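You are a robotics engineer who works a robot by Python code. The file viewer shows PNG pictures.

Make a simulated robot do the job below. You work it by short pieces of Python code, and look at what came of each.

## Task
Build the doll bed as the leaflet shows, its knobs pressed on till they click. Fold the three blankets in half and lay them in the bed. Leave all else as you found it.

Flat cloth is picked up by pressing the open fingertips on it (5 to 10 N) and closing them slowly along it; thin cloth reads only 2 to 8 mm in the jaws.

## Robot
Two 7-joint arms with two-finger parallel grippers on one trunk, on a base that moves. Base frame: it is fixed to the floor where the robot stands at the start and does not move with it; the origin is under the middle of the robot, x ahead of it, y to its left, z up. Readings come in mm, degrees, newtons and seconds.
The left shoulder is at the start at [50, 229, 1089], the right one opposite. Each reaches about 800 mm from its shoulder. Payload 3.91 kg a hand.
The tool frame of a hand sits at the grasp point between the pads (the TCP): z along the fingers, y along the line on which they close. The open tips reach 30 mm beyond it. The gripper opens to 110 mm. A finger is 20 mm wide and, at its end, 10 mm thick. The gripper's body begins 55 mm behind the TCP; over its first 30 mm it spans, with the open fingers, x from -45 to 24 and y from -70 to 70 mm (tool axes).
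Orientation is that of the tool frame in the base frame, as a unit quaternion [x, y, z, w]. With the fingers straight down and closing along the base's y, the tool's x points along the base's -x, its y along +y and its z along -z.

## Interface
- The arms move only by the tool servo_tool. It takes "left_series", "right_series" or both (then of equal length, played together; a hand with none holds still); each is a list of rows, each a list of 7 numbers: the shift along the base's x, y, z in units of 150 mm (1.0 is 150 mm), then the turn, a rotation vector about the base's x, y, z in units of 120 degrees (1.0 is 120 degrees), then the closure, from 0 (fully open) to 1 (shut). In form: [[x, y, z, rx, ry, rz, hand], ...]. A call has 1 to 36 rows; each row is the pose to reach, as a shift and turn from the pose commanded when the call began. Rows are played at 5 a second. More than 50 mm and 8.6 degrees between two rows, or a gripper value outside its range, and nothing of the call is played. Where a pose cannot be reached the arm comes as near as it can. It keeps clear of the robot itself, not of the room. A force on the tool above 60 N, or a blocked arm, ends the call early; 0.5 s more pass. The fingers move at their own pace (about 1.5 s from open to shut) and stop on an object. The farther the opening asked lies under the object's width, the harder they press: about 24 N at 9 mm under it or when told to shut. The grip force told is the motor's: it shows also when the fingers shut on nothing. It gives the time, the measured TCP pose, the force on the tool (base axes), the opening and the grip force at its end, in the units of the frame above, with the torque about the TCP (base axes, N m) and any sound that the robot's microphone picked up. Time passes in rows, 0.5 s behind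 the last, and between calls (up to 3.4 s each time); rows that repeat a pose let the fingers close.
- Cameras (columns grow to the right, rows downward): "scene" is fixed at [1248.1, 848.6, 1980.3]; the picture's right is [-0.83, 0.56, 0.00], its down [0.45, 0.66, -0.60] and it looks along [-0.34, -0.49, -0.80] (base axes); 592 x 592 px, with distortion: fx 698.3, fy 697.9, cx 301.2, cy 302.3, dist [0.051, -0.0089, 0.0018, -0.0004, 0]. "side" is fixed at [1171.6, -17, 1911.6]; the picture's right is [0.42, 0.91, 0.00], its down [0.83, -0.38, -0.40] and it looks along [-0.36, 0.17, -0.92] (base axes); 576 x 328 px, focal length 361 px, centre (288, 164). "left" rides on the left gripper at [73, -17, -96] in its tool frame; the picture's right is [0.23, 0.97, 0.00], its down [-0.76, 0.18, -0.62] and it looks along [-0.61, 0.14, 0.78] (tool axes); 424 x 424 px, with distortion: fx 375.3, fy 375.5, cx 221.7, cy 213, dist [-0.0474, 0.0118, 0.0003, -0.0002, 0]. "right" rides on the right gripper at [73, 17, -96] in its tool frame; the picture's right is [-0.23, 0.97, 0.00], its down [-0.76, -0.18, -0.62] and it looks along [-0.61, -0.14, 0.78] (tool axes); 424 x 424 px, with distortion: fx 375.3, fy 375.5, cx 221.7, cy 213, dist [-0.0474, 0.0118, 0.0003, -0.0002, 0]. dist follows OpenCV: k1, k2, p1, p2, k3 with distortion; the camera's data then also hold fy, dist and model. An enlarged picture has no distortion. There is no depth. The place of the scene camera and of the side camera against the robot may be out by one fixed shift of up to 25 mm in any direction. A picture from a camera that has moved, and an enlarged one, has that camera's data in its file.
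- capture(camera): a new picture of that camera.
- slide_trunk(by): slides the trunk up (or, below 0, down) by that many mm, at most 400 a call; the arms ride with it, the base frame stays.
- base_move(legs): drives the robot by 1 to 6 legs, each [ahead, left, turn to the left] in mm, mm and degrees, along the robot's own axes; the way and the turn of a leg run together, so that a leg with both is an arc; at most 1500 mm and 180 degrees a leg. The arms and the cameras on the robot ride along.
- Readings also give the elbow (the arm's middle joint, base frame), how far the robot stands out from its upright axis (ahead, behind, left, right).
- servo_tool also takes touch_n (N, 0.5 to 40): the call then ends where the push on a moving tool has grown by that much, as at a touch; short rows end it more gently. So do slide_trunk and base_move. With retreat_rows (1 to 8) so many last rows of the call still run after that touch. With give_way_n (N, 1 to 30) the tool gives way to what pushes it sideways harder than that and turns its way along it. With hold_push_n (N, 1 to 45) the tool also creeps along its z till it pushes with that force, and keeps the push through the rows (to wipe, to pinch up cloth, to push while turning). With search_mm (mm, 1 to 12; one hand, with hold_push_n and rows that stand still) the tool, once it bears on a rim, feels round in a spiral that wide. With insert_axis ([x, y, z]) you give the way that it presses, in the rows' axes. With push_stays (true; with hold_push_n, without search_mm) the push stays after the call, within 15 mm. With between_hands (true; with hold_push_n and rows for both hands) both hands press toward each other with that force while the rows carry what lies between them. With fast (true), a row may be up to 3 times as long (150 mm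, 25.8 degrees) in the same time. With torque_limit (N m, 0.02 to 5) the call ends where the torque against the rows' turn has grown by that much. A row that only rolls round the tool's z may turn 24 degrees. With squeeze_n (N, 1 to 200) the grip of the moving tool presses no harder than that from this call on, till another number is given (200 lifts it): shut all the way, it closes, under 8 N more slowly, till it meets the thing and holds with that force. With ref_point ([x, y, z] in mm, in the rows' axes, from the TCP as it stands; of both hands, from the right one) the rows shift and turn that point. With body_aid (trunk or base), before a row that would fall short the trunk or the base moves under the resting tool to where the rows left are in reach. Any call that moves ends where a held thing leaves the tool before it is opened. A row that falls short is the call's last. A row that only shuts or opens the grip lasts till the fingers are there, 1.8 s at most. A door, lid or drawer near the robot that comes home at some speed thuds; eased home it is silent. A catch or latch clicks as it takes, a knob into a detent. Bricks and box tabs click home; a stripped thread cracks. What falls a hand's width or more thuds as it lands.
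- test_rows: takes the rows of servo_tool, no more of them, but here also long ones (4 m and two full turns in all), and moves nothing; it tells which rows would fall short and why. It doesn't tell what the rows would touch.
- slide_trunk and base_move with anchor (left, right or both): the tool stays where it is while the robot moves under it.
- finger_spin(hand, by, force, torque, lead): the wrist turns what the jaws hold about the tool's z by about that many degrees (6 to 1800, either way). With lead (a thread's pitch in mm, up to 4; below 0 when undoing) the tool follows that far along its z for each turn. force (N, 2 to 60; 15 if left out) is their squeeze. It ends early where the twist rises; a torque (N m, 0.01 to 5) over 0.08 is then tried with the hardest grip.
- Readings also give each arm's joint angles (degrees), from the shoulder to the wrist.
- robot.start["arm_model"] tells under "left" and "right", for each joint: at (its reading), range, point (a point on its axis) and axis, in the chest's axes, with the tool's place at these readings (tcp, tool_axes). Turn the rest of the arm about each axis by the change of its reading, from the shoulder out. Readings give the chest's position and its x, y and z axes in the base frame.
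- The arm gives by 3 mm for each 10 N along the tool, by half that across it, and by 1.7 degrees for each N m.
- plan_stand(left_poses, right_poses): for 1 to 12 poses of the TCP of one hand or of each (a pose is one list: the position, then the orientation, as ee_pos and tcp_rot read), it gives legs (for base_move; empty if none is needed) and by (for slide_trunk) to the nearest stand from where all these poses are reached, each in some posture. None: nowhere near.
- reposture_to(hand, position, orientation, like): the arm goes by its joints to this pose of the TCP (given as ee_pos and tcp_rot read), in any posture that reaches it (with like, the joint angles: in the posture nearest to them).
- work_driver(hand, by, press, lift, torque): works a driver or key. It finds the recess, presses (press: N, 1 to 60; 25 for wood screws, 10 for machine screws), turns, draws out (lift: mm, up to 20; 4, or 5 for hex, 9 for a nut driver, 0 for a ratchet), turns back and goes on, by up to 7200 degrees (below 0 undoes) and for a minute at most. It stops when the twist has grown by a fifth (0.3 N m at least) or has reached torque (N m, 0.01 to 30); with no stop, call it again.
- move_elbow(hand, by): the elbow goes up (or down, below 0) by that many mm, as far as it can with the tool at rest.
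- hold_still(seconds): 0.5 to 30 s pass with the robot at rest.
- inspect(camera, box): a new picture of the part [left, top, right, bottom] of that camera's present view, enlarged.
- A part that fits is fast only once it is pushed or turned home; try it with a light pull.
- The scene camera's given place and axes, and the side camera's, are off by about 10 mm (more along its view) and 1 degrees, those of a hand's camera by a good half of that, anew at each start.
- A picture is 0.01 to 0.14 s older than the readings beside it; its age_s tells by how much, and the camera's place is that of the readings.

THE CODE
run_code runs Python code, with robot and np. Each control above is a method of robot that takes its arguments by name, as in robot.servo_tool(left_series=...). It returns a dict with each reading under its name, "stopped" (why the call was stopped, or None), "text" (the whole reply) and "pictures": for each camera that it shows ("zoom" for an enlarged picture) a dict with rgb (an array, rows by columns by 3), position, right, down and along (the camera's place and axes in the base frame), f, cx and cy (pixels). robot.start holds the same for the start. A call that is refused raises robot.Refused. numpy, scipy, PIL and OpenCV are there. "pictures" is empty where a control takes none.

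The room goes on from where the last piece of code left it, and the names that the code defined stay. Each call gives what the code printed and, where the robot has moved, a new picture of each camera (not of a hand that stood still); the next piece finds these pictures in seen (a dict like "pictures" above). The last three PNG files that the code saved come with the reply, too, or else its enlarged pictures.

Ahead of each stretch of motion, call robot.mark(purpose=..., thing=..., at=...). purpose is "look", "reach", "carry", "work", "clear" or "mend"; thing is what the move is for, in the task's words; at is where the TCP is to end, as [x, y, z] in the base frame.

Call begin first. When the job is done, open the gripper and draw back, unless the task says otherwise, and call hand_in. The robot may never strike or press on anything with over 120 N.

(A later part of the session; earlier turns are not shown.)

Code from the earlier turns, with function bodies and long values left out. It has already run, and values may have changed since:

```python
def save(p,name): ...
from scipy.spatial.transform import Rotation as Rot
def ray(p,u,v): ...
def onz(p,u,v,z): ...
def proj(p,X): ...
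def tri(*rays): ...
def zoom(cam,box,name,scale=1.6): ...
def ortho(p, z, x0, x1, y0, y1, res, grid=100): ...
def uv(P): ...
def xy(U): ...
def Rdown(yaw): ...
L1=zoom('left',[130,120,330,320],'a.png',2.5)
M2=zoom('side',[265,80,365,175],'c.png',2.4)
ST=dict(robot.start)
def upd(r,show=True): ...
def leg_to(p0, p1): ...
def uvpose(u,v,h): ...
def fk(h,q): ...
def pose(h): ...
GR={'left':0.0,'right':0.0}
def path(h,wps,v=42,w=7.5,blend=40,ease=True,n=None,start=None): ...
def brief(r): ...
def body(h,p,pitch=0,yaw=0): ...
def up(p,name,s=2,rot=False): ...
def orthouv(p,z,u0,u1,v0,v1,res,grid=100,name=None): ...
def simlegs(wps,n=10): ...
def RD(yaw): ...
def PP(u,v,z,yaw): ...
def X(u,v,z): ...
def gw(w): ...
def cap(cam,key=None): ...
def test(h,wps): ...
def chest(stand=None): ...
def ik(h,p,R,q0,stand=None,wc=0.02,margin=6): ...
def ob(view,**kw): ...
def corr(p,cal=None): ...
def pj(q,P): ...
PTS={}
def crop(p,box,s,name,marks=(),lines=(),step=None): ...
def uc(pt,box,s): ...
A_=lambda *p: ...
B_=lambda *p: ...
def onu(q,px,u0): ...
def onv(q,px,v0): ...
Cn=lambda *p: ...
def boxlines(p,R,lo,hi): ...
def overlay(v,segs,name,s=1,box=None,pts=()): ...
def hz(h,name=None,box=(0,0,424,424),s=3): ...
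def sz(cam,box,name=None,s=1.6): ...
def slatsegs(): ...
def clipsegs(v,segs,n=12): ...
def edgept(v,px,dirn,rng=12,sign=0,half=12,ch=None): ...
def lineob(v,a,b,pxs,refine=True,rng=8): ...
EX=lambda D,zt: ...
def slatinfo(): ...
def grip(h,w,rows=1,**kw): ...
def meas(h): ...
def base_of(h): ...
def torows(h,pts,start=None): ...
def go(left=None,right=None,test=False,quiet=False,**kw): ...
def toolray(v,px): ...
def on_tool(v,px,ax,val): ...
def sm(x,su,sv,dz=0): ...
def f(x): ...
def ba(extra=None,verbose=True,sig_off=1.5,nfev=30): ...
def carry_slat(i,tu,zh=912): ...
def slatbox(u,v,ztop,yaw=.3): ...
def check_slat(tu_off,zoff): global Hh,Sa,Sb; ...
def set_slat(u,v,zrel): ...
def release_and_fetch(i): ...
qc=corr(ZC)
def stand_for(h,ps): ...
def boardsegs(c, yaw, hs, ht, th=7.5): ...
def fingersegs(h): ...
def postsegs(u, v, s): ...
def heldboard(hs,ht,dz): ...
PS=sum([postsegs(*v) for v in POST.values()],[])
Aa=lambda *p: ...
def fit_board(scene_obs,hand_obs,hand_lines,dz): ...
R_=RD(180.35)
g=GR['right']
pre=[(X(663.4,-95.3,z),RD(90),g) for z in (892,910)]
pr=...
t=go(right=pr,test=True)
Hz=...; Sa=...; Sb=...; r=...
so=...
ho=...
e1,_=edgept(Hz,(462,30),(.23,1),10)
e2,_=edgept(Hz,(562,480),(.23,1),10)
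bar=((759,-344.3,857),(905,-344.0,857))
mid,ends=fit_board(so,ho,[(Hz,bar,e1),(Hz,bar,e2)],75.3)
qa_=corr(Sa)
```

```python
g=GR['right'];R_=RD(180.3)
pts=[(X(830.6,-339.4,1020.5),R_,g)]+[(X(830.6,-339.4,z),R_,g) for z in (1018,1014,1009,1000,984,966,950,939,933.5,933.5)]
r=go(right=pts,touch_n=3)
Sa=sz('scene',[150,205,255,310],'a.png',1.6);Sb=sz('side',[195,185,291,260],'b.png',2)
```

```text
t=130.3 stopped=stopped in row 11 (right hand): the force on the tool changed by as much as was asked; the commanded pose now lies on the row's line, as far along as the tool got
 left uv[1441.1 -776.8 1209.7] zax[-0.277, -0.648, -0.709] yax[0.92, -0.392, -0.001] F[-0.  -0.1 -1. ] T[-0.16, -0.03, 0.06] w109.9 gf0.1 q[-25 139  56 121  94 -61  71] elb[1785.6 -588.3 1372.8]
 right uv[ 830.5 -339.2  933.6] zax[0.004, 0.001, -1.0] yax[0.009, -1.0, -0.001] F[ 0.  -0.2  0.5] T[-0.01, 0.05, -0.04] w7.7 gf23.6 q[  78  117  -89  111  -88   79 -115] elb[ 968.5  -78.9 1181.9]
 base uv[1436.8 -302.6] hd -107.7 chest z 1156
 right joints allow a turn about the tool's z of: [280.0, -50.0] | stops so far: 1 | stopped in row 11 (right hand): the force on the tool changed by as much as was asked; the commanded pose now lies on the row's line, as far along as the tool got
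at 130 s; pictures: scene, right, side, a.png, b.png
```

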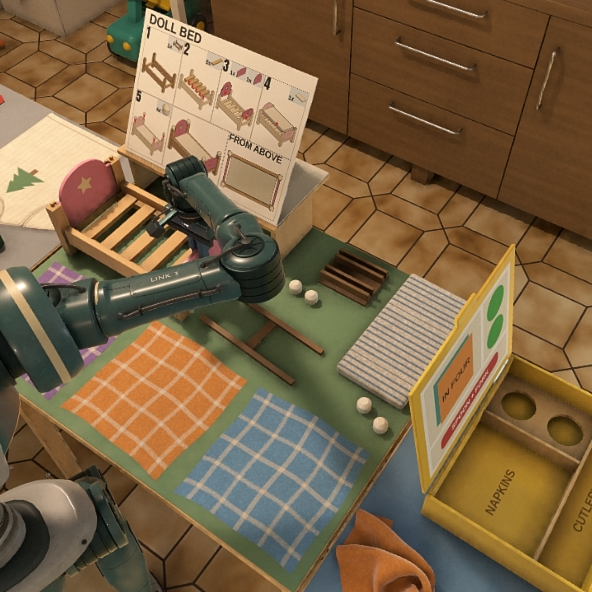

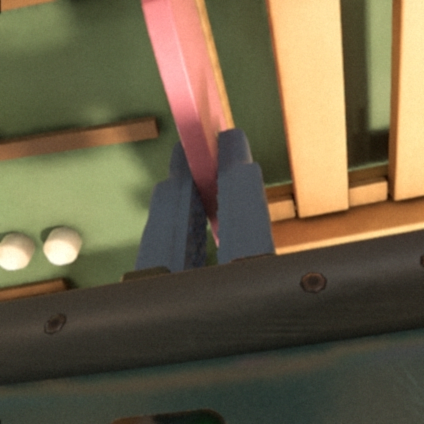

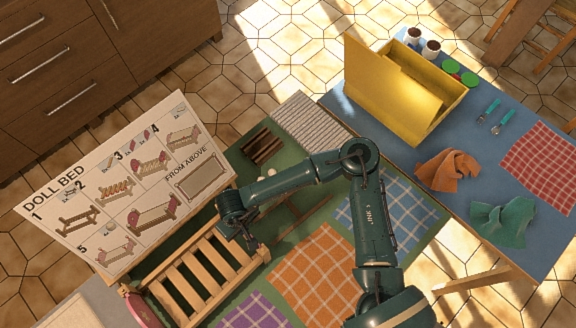

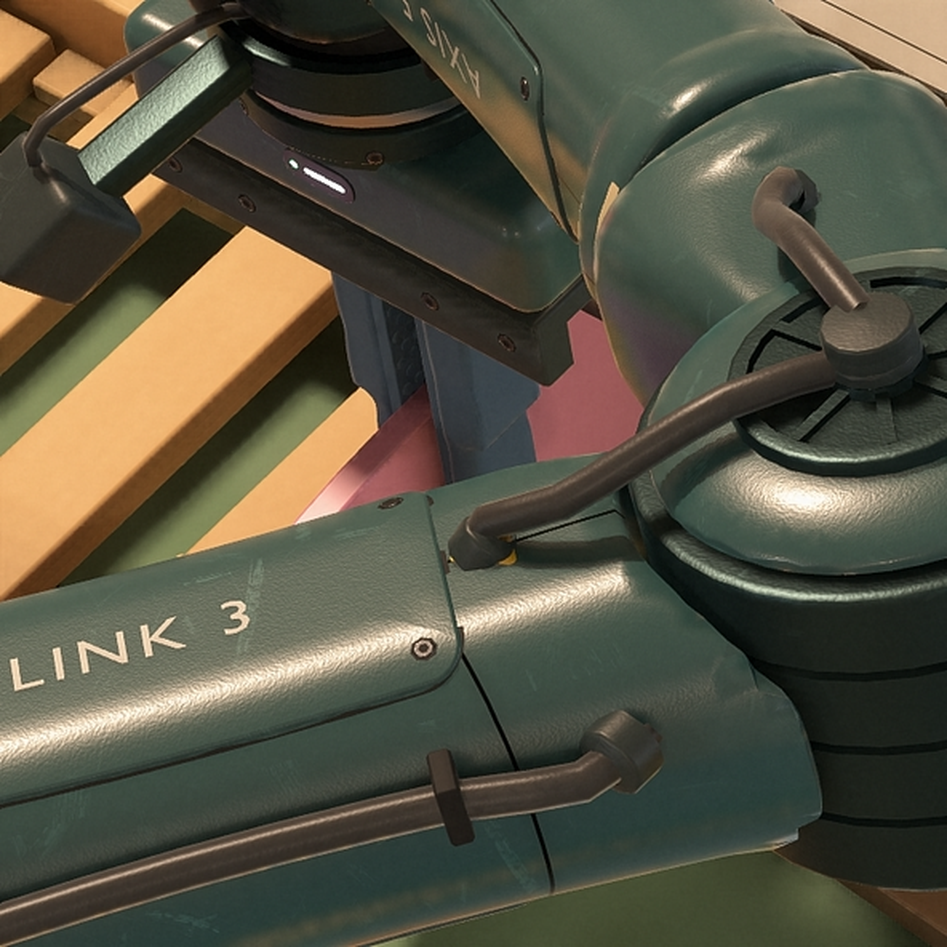

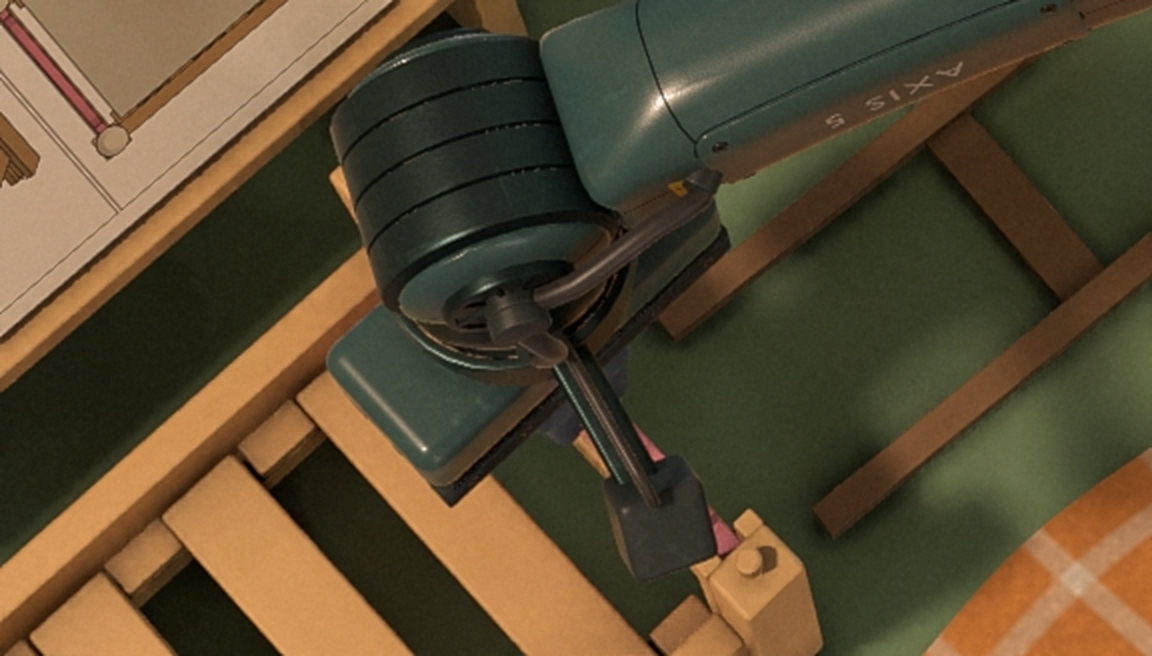

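```python
robot.mark(purpose='clear',thing='foot board',at=list(X(830,-339,1000)))
p,R=pose('right');r=go(right=[(p,R,gw(30))],quiet=True)
MS=sz('scene',[325,265,485,425],'a.png',2)
M2['cam']='side';L1['cam']='left'
qm=corr(M2);qs=corr(MS)
for z in (817,821):
    print(z,[uv(onz(qm,*a,z))[:2] for a in [(562,79),(314,282),(795,727),(1046,497)]])
overlay(M2,[],'b.png')
```

```text
817 [array([565.1, 157. ]), array([565. ,   8.4]), array([847.2,   3.3]), array([849., 152.])]
821 [array([567. , 154.9]), array([566.9,   6.7]), array([848.1,   1.8]), array([849.9, 149.9])]
at 131 s; pictures: scene, right, side, a.png, b.png
```

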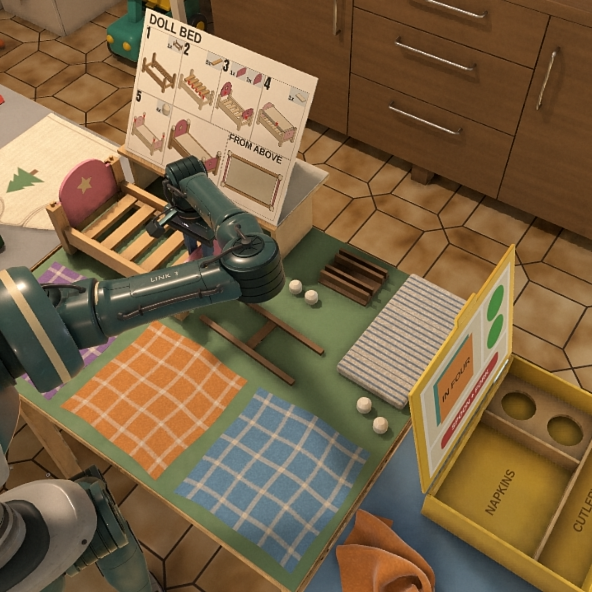

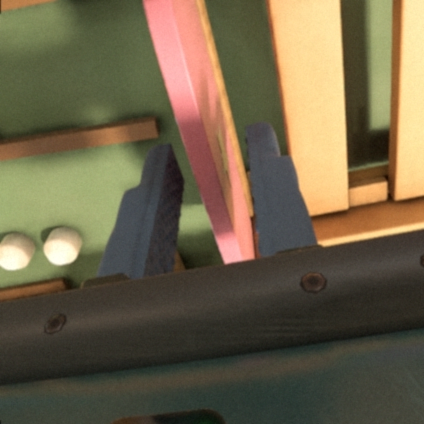

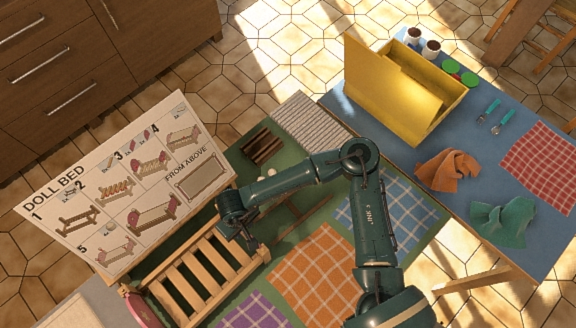

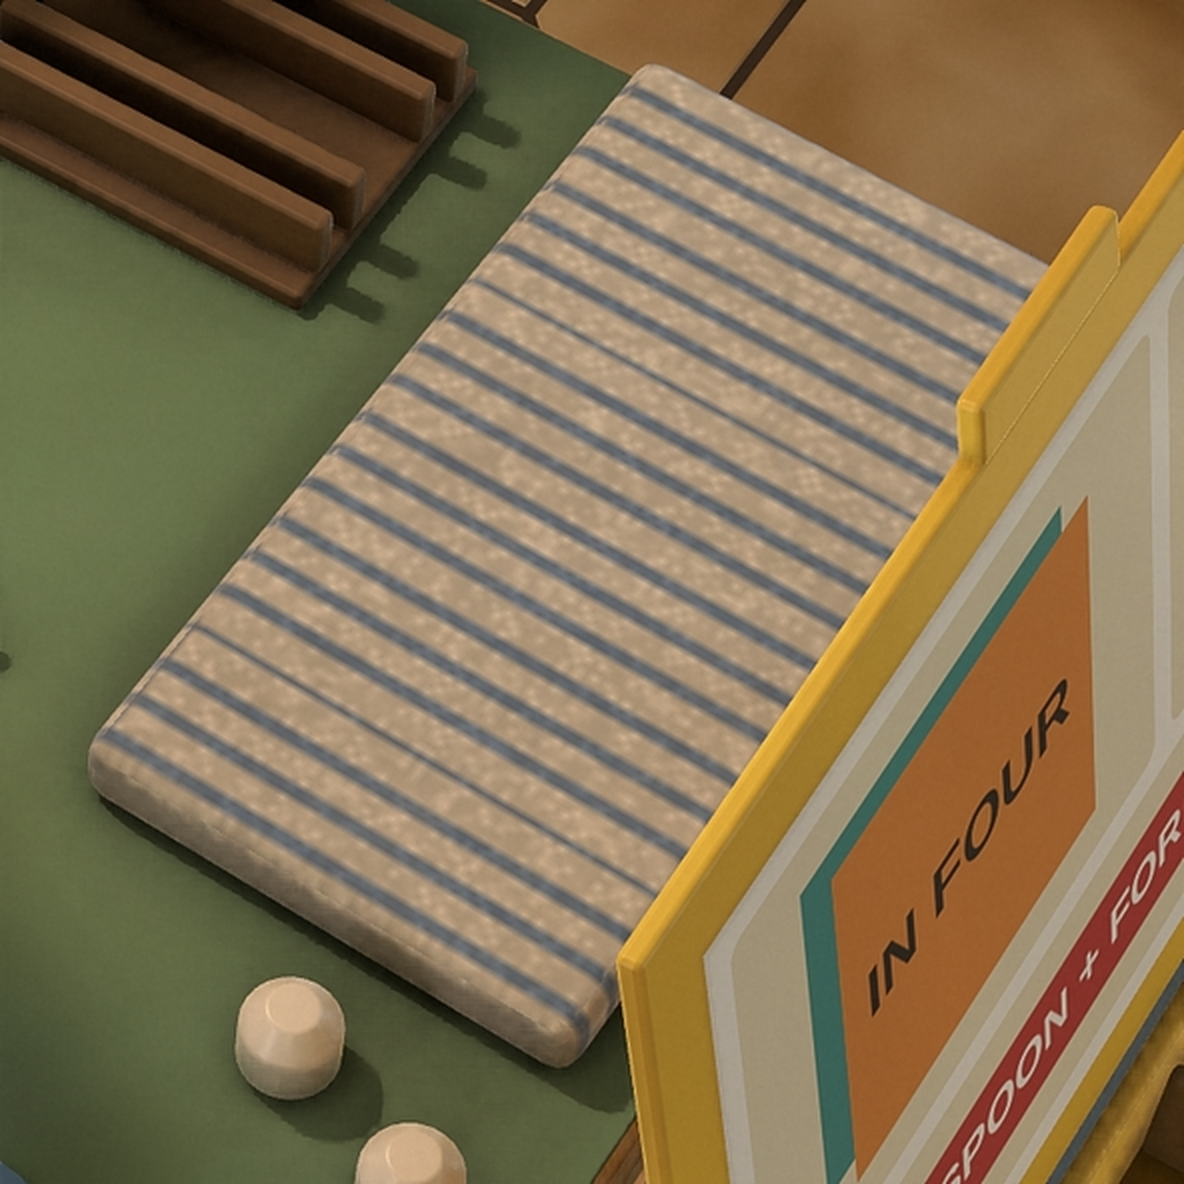

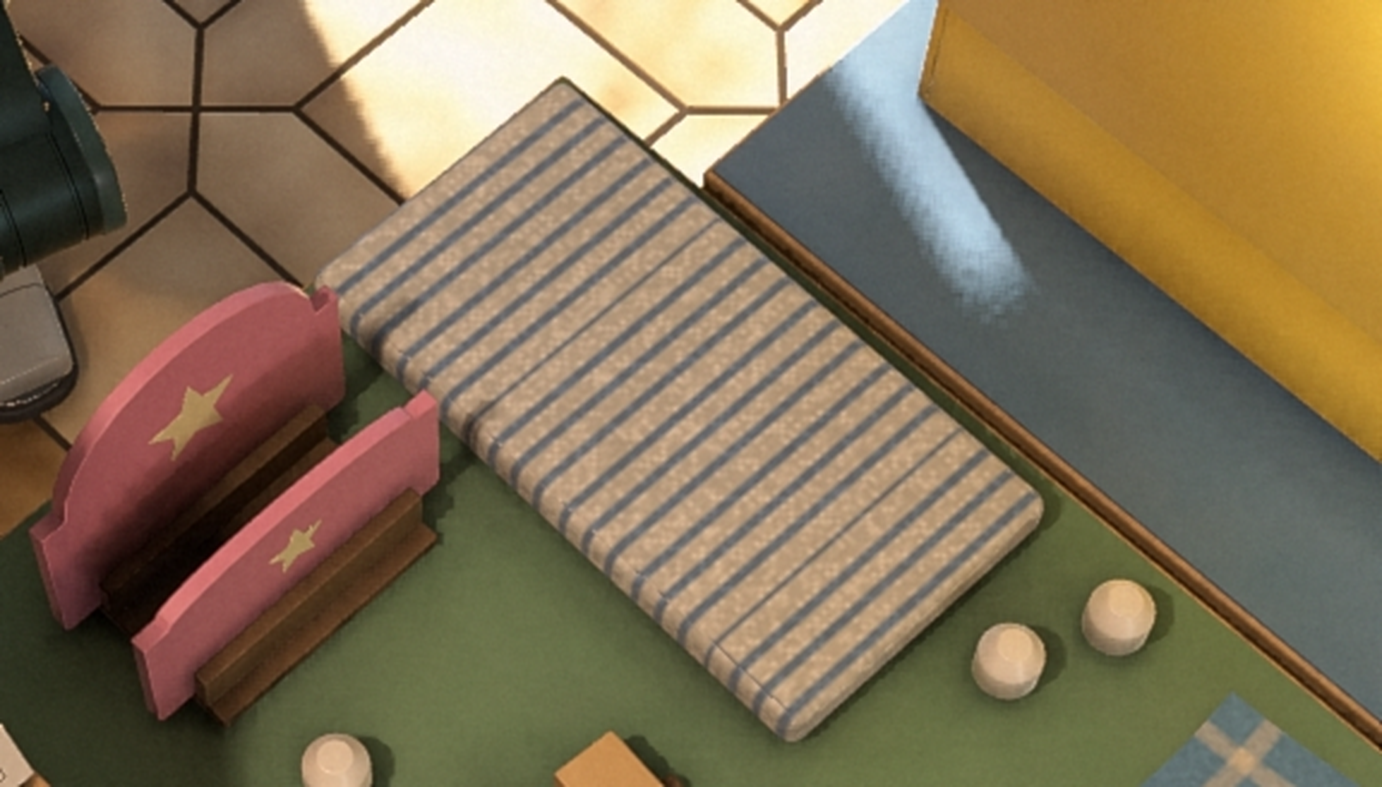

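```python
pr=path('right',[(X(830.5,-339,1000),RD(178),gw(34)),(X(745,-70,985),RD(80),gw(90))],blend=[25])
print([uv(a[0]).round().astype(int).tolist() for a in pr])
t=go(right=pr,test=True)
robot.mark(purpose='reach',thing='mattress',at=list(X(707,79,850)))
if 'every row' in t['text']:
    r=go(right=pr)
    b=ST['robot x, y, heading'];B=uv([b[0],b[1],0])
    legs,o=simlegs([(B[0]+2,B[1]+100,b[2]-20)],2)
    r=upd(robot.base_move(legs=legs),False);brief(r);CMD={'left':None,'right':None}
    Sc=sz('scene',[40,130,250,330],'c.png')
    t=test('right',[(X(720,60,940),RD(40)),(X(707,79,880),RD(-1)),(X(707,79,832),RD(-1)),(X(707,70,950),RD(-1)),(X(800,-60,1020),RD(10)),(X(832,-250,1040),RD(80)),(X(832,-498,1040),RD(90)),(X(832,-498,900),RD(90))])
```

```text
[[830, -339, 955], [829, -335, 991], [825, -322, 999], [819, -303, 998], [813, -283, 997], [807, -264, 996], [800, -245, 995], [794, -225, 994], [788, -206, 993], [782, -186, 991], [776, -167, 990], [770, -148, 989], [763, -128, 988], [757, -109, 987], [751, -89, 986], [747, -76, 985], [745, -70, 985]]
17 every row is in reach
t=134.9 stopped=None
 left uv[1441.1 -776.7 1209.8] zax[-0.277, -0.648, -0.709] yax[0.92, -0.392, -0.001] F[ 0.  -0.2 -0.7] T[-0.11, -0.01, 0.04] w109.9 gf0.0 q[-25 139  56 121  94 -61  71] elb[1785.4 -588.4 1371.9]
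 right uv[745.1 -70.2 985.4] zax[-0.001, -0.005, -1.0] yax[-0.985, 0.173, 0.0] F[ 0.2  0.  -0.2] T[-0.02, 0.03, 0.0] w90.2 gf0.1 q[ 80 134 -88  76 -81  86 -66] elb[1040.7  -18.  1191.9]
 base uv[1436.8 -302.6] hd -107.7 chest z 1155
 right joints allow a turn about the tool's z of: [300.0, -100.0] | stops so far: 1
t=136.5 stopped=None
 left uv[1442.9 -677.5 1209.9] zax[-0.277, -0.648, -0.709] yax[0.92, -0.392, -0.001] F[-0.4 -0.1 -0.3] T[-0.08, -0.05, 0.08] w109.9 gf0.1 q[-25 139  56 121  94 -61  71] elb[1787.7 -488.7 1372. ]
 right uv[748.   30.3 985.2] zax[-0.001, -0.005, -1.0] yax[-0.985, 0.171, 0.0] F[ 0.1 -0.4  0.2] T[0.04, 0.05, -0.01] w90.2 gf0.0 q[ 80 134 -88  76 -81  86 -67] elb[1044.    82.  1192.1]
 base uv[1437.4 -204.6] hd -108.2 chest z 1155
 stops so far: 1
every row is in reach
at 137 s; pictures: scene, right, left, side, c.png
```

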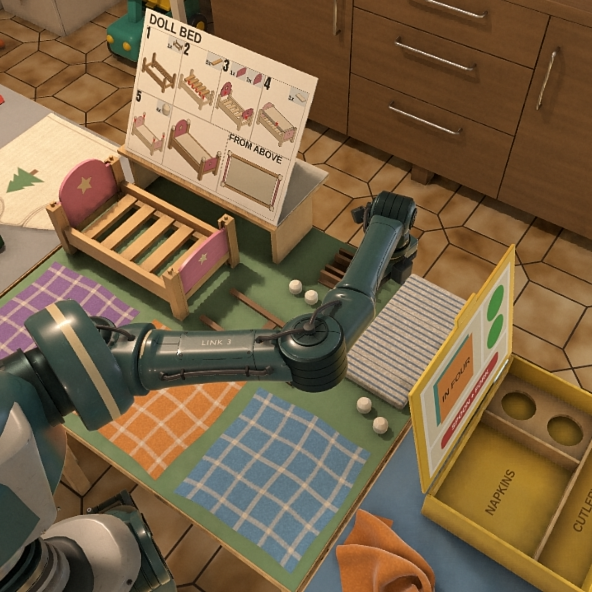

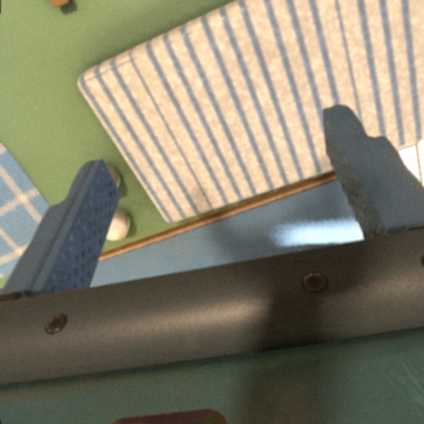

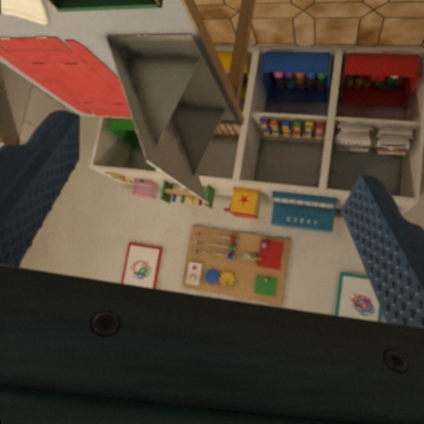

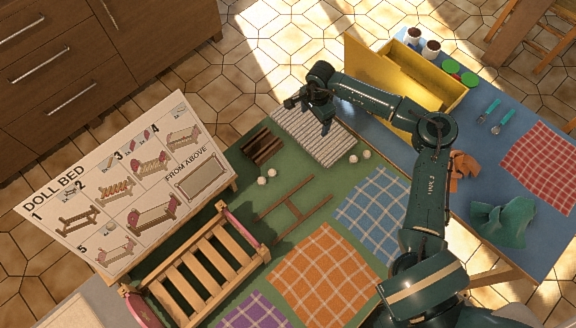

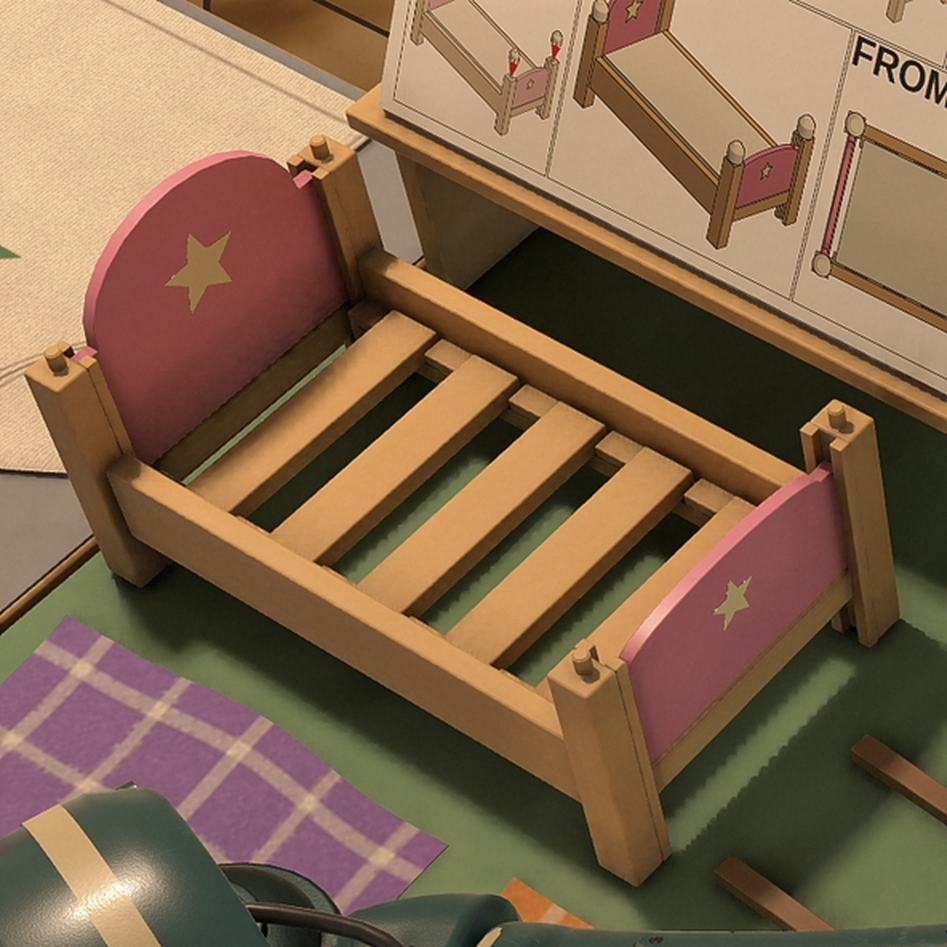

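```python
pr=path('right',[(X(715,70,915),RD(15),gw(100)),(X(707,79,860),RD(-1),gw(100))],blend=30)
r=go(right=pr,quiet=True)
p,R=pose('right');z0=uv(p)[2]
robot.mark(purpose='work',thing='mattress',at=list(X(707,79,840)))
r=go(right=[(X(707,79,z),RD(-1),gw(100)) for z in (856,852,848,844,840,836)],touch_n=8)
MS=sz('scene',[325,265,485,425],'a.png',1.6);Hm=hz('right','b.png',s=2)
```

```text
t=140.8 stopped=stopped in row 4 (right hand): the force on the tool changed by as much as was asked; the commanded pose now lies on the row's line, as far along as the tool got
 left uv[1443.2 -677.  1210.1] zax[-0.277, -0.648, -0.709] yax[0.92, -0.392, -0.001] F[ 0.   0.  -0.4] T[-0.11, -0.02, 0.05] w109.9 gf0.1 q[-25 139  56 121  94 -61  71] elb[1787.7 -488.7 1372. ]
 right uv[706.7  79.8 853.7] zax[0.002, -0.002, -1.0] yax[0.01, 1.0, -0.002] F[ 1.  -0.1  1.1] T[0.0, 0.08, -0.02] w99.4 gf0.0 q[  96  122 -117   47  -77   72   -3] elb[ 991.4   42.6 1132. ]
 base uv[1437.4 -204.2] hd -108.2 chest z 1155
 right joints allow a turn about the tool's z of: [180.0, -170.0] | stops so far: 1 | stopped in row 4 (right hand): the force on the tool changed by as much as was asked; the commanded pose now lies on the row's line, as far along as the tool got
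at 141 s; pictures: scene, right, side, a.png, b.png
```

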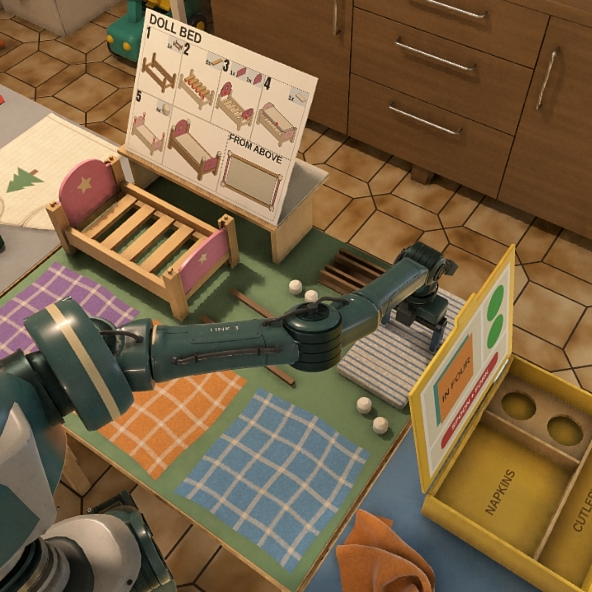

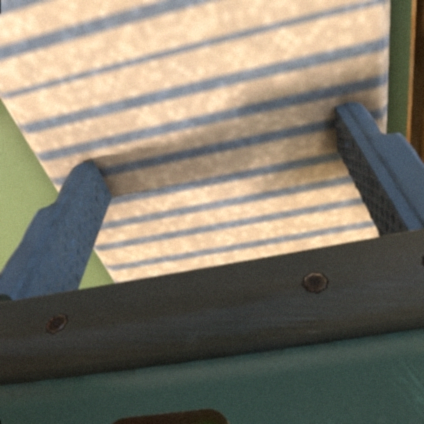

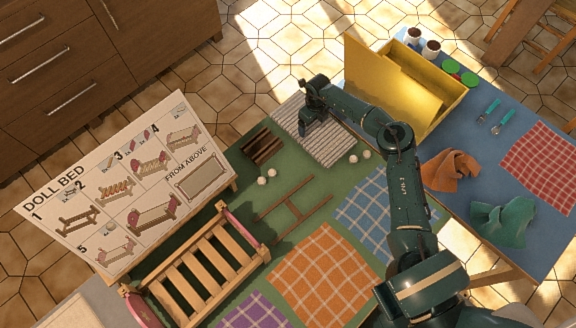

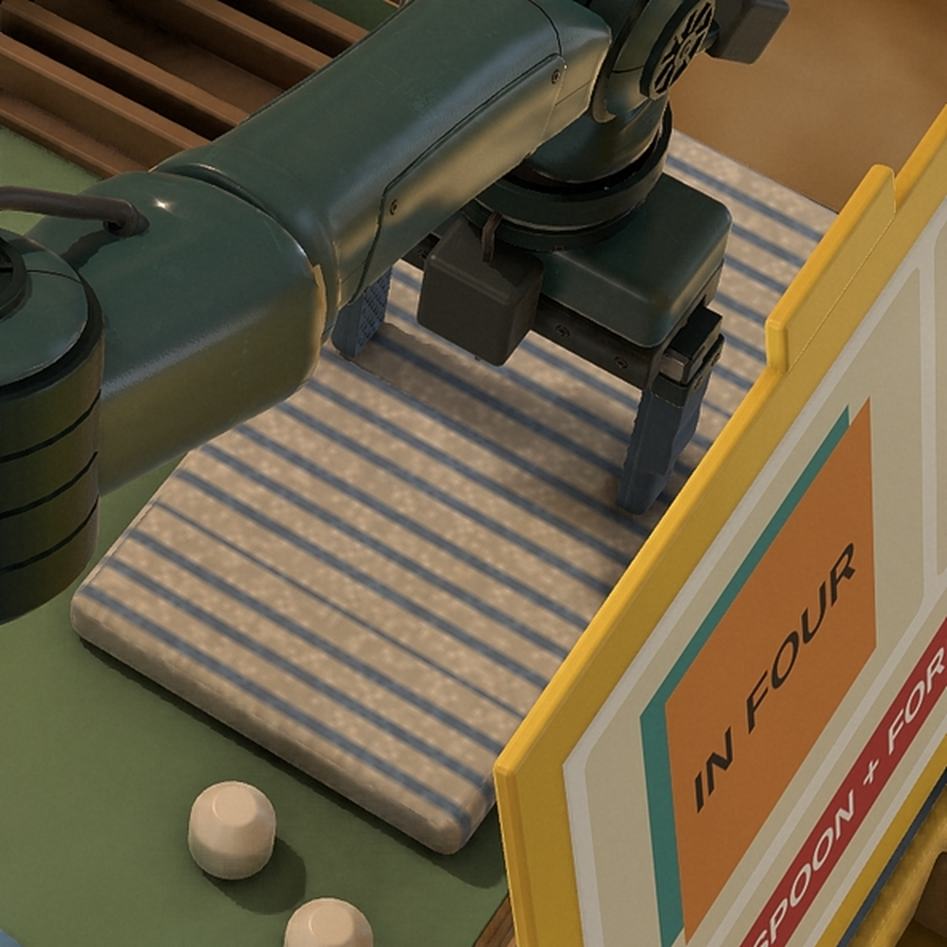

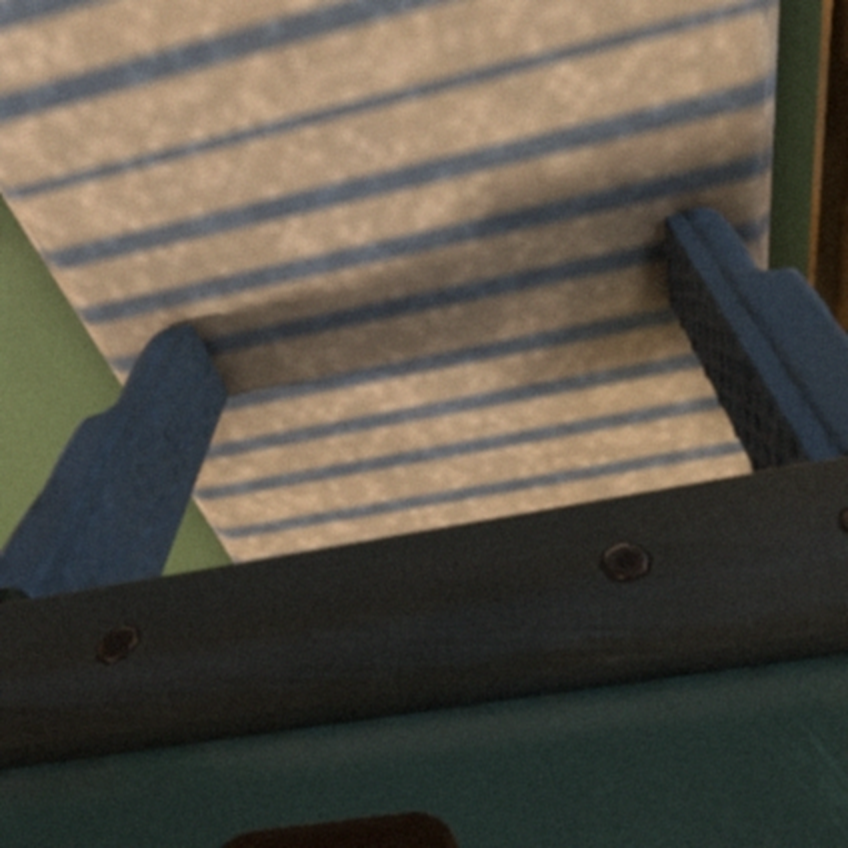

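```python
p,R=pose('right')
r=go(right=[(p,R,gw(100))]*5,hold_push_n=10)
print(r['text'])
Hm=hz('right','b.png',s=2)
```

```text
t=142.2 stopped=None
 left uv[1443.6 -677.2 1209.5] zax[-0.277, -0.648, -0.709] yax[0.92, -0.392, -0.001] F[-0.2 -0.2 -0.5] T[-0.09, -0.04, 0.07] w109.9 gf0.0 q[-25 139  56 121  94 -61  71] elb[1787.7 -488.7 1372. ]
 right uv[706.9  79.8 849.5] zax[0.001, 0.006, -1.0] yax[0.012, 1.0, 0.006] F[ 1.1 -0.6  5.4] T[0.25, 0.14, -0.03] w99.1 gf0.1 q[  96  121 -118   47  -77   71   -3] elb[ 990.1   41.9 1131. ]
 base uv[1437.4 -204.2] hd -108.2 chest z 1155
 right joints allow a turn about the tool's z of: [180.0, -170.0] | stops so far: 1
clock: 142.2
left_ee_pos: [1588.1, -142.6, 1209.5]
left_tcp_rot: [0.671, 0.636, -0.277, 0.262]
left_ft_force: [-0.1, -0.3, -0.5]
left_mean force: [0.12, -0.16, -0.34]
left_wrist_torque: [-0.09, -0.04, 0.07]
left_width: 109.9
left_grasp_force: 0.0
left_joint angles: [-25.2, 139.0, 55.9, 121.3, 94.0, -61.4, 71.2]
left_elbow: [1847.0, 152.2, 1372.0]
right_ee_pos: [637.0, 316.8, 849.5]
right_tcp_rot: [-0.168, 0.986, 0.003, 0.0]
right_ft_force: [1.2, -0.2, 5.4]
right_mean force: [0.58, 0.06, 4.45]
right_wrist_torque: [0.25, 0.14, -0.03]
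right_width: 99.1
right_grasp_force: 0.1
right_joint angles: [96.1, 121.3, -117.9, 47.2, -76.7, 71.4, -2.8]
right_elbow: [916.1, 378.0, 1131.0]
right joints allow a turn about the tool's z of: [180.0, -170.0]
trunk travel left (down, up): [-375.0, 128.0]
robot x, y, heading: [1420.6, 299.7, -88.2]
stands out: [480.0, 300.0, 490.0, 880.0]
chest position: [1422.9, 301.5, 1155.3]
chest axes: [[0.0347, -0.9994, -0.0001], [0.9994, 0.0347, -0.0007], [0.0007, -0.0001, 1.0]]
stops so far: 1
at 142 s; pictures: scene, right, side, b.png
```

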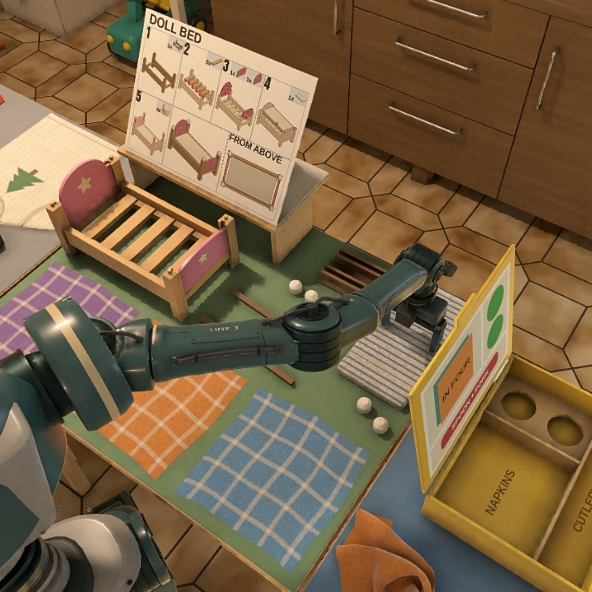

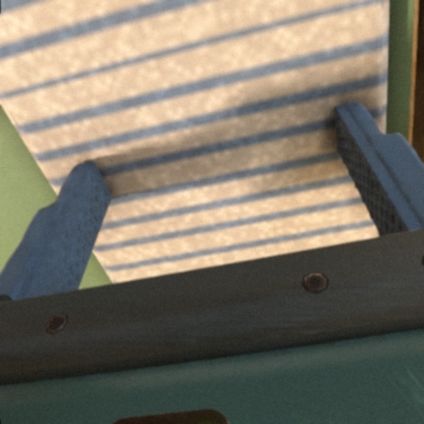

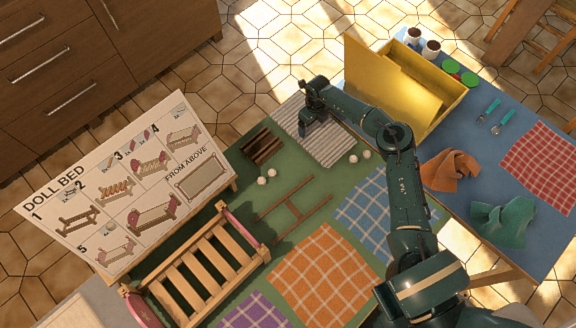

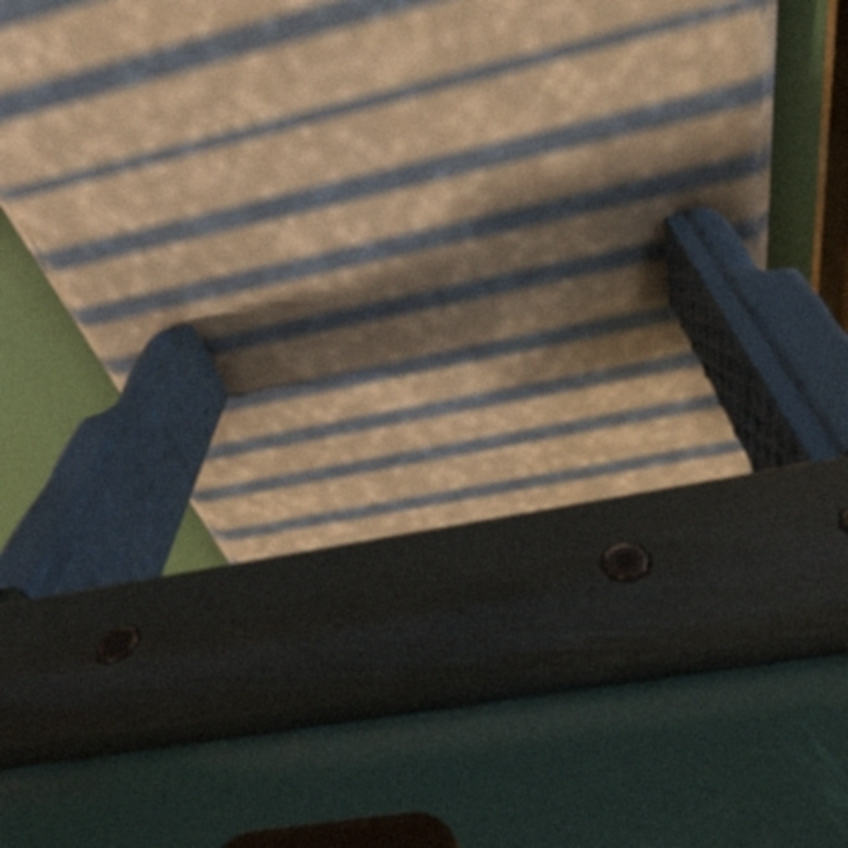

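```python
MS2=sz('scene',[325,265,485,425],'a.png',1.6)
p,R=pose('right')
r=go(right=[(p,R,gw(100))]*3+[(p,R,gw(w)) for w in (94,88,82,76,70,64,58,52)],hold_push_n=12)
MS3=sz('scene',[325,265,485,425],'c.png',1.6);Hm=hz('right','b.png',s=2)
```

```text
t=145.6 stopped=None
 left uv[1444.3 -677.5 1209.8] zax[-0.279, -0.647, -0.709] yax[0.919, -0.393, -0.003] F[-0.2 -0.  -0.6] T[-0.13, -0.04, 0.08] w109.9 gf0.0 q[-25 139  56 121  94 -61  71] elb[1787.7 -488.7 1372. ]
 right uv[707.1  79.7 848. ] zax[0.003, 0.006, -1.0] yax[0.017, 1.0, 0.006] F[ 2.1  0.1 10.7] T[0.14, 0.1, 0.02] w51.6 gf0.1 q[  96  121 -119   47  -76   71   -3] elb[ 988.8   41.4 1129. ]
 base uv[1437.4 -204.2] hd -108.2 chest z 1155
 right joints allow a turn about the tool's z of: [180.0, -170.0] | stops so far: 1
at 146 s; pictures: scene, right, side, a.png, c.png, b.png
```

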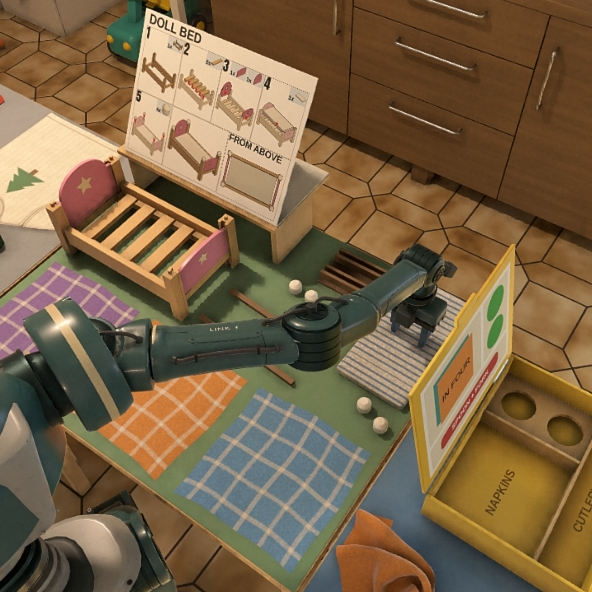

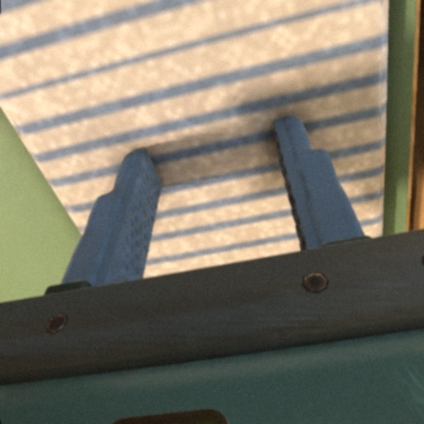

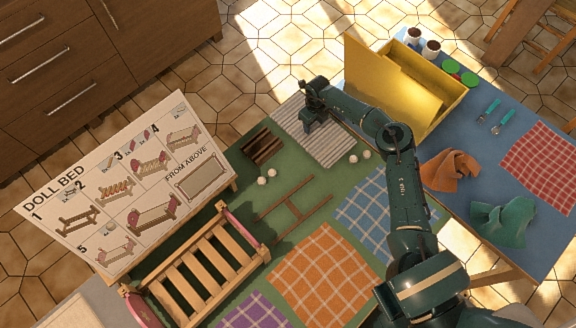

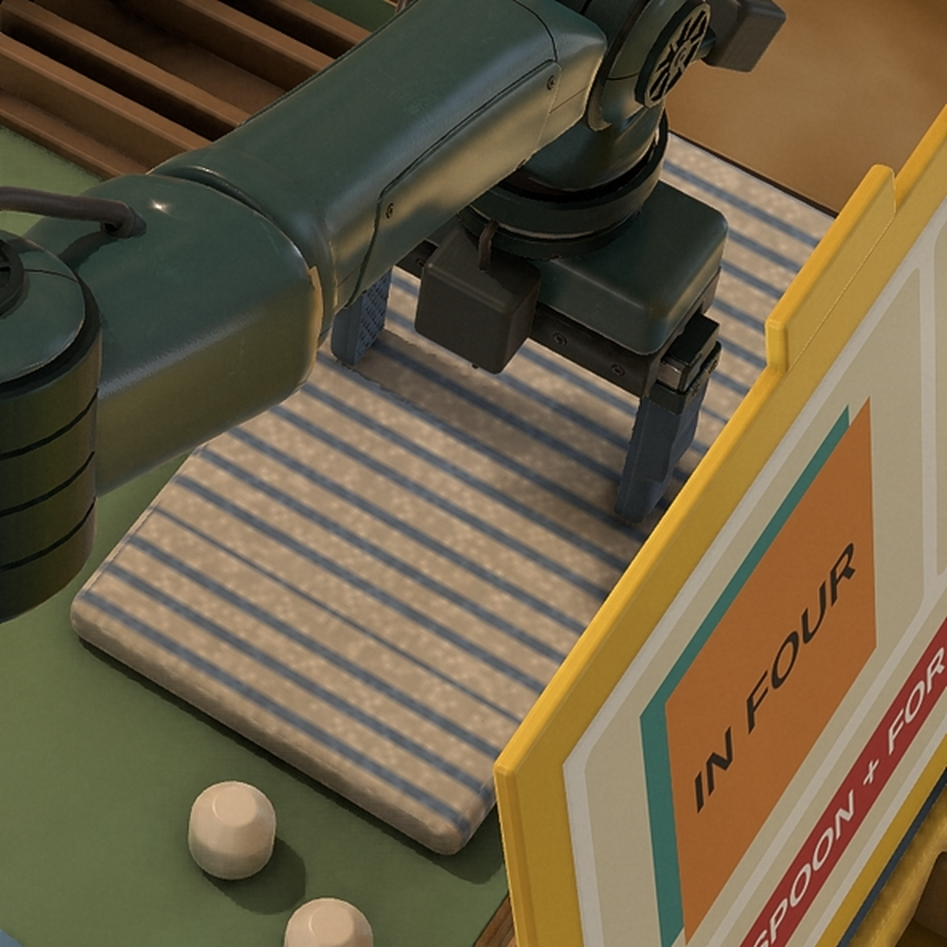

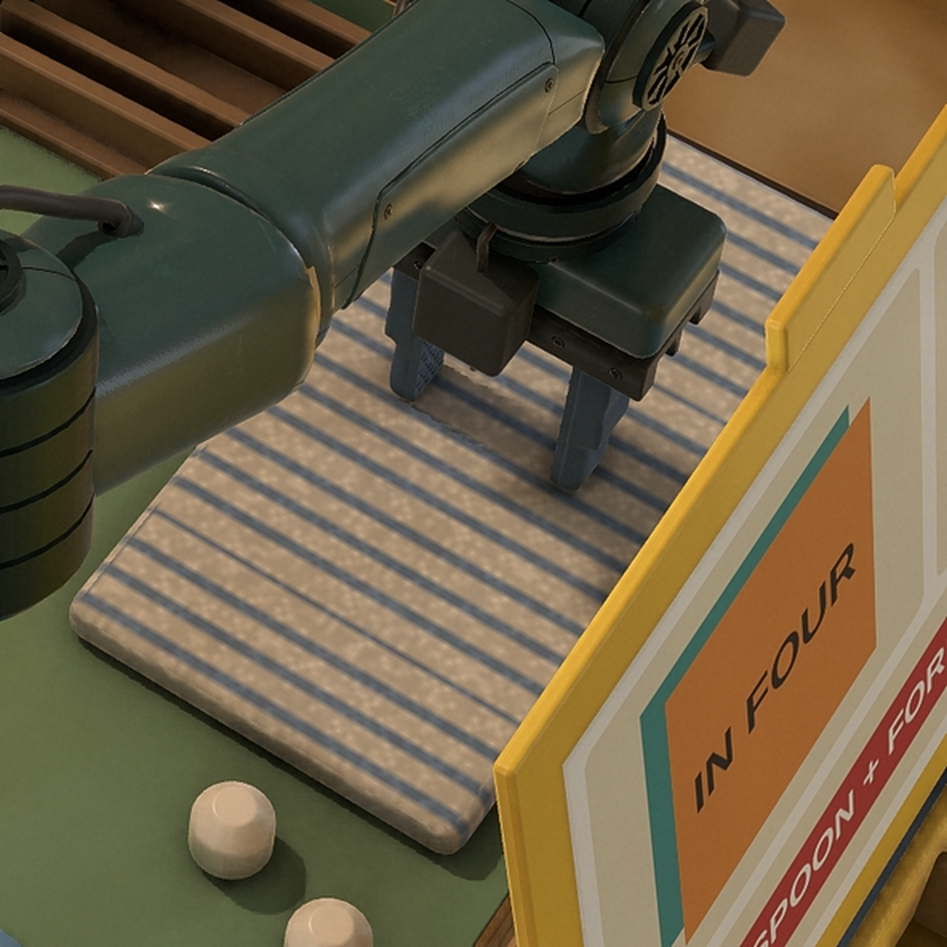

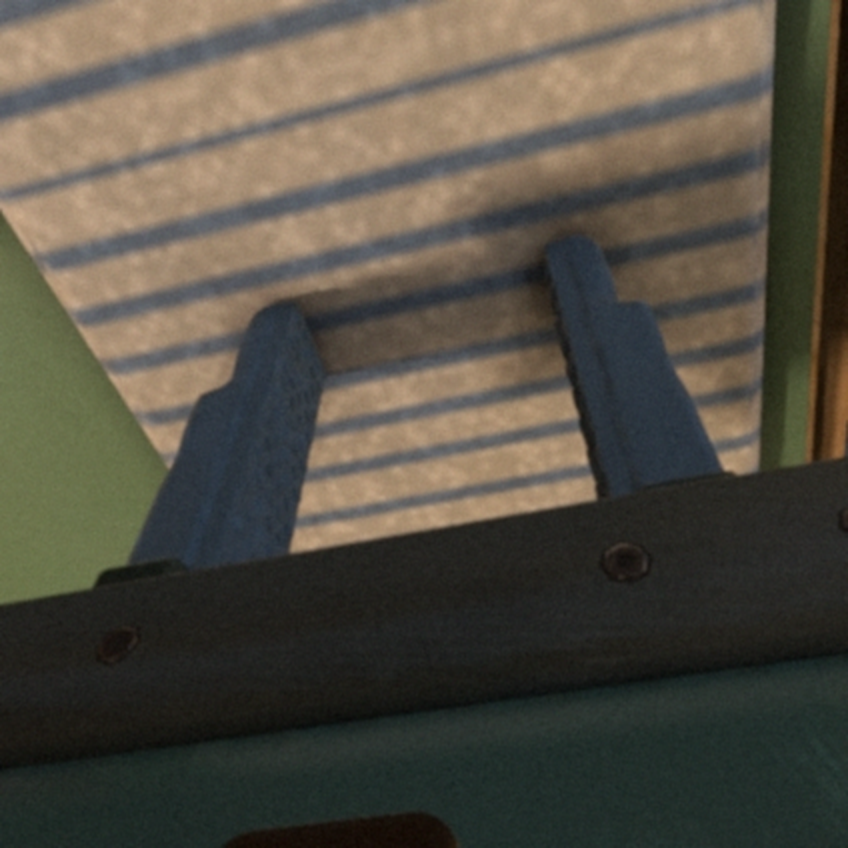

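```python
L1['tcp']=(np.array(robot.start['left_ee_pos']),Rot.from_quat(robot.start['left_tcp_rot']))
qL=corr(L1);qm=corr(M2)
P,e=tri(ray(qL,950,377),ray(qm,706,172));print('blue corner',uv(P),e)
P,e=tri(ray(qL,906,66),ray(qm,562,76));print('green corner',uv(P),e)
E1=sz('scene',[340,400,460,540],'a.png',2);E2=sz('side',[330,90,470,200],'b.png',2.2)
Hm3=hz('right','c.png',(300,0,424,250),2)
```

```text
blue corner [634.1 175.1 797.4] [2.5, 2.5]
green corner [555.3 164.1 800.2] [2.9, 2.9]
at 146 s; pictures: a.png, b.png, c.png
```

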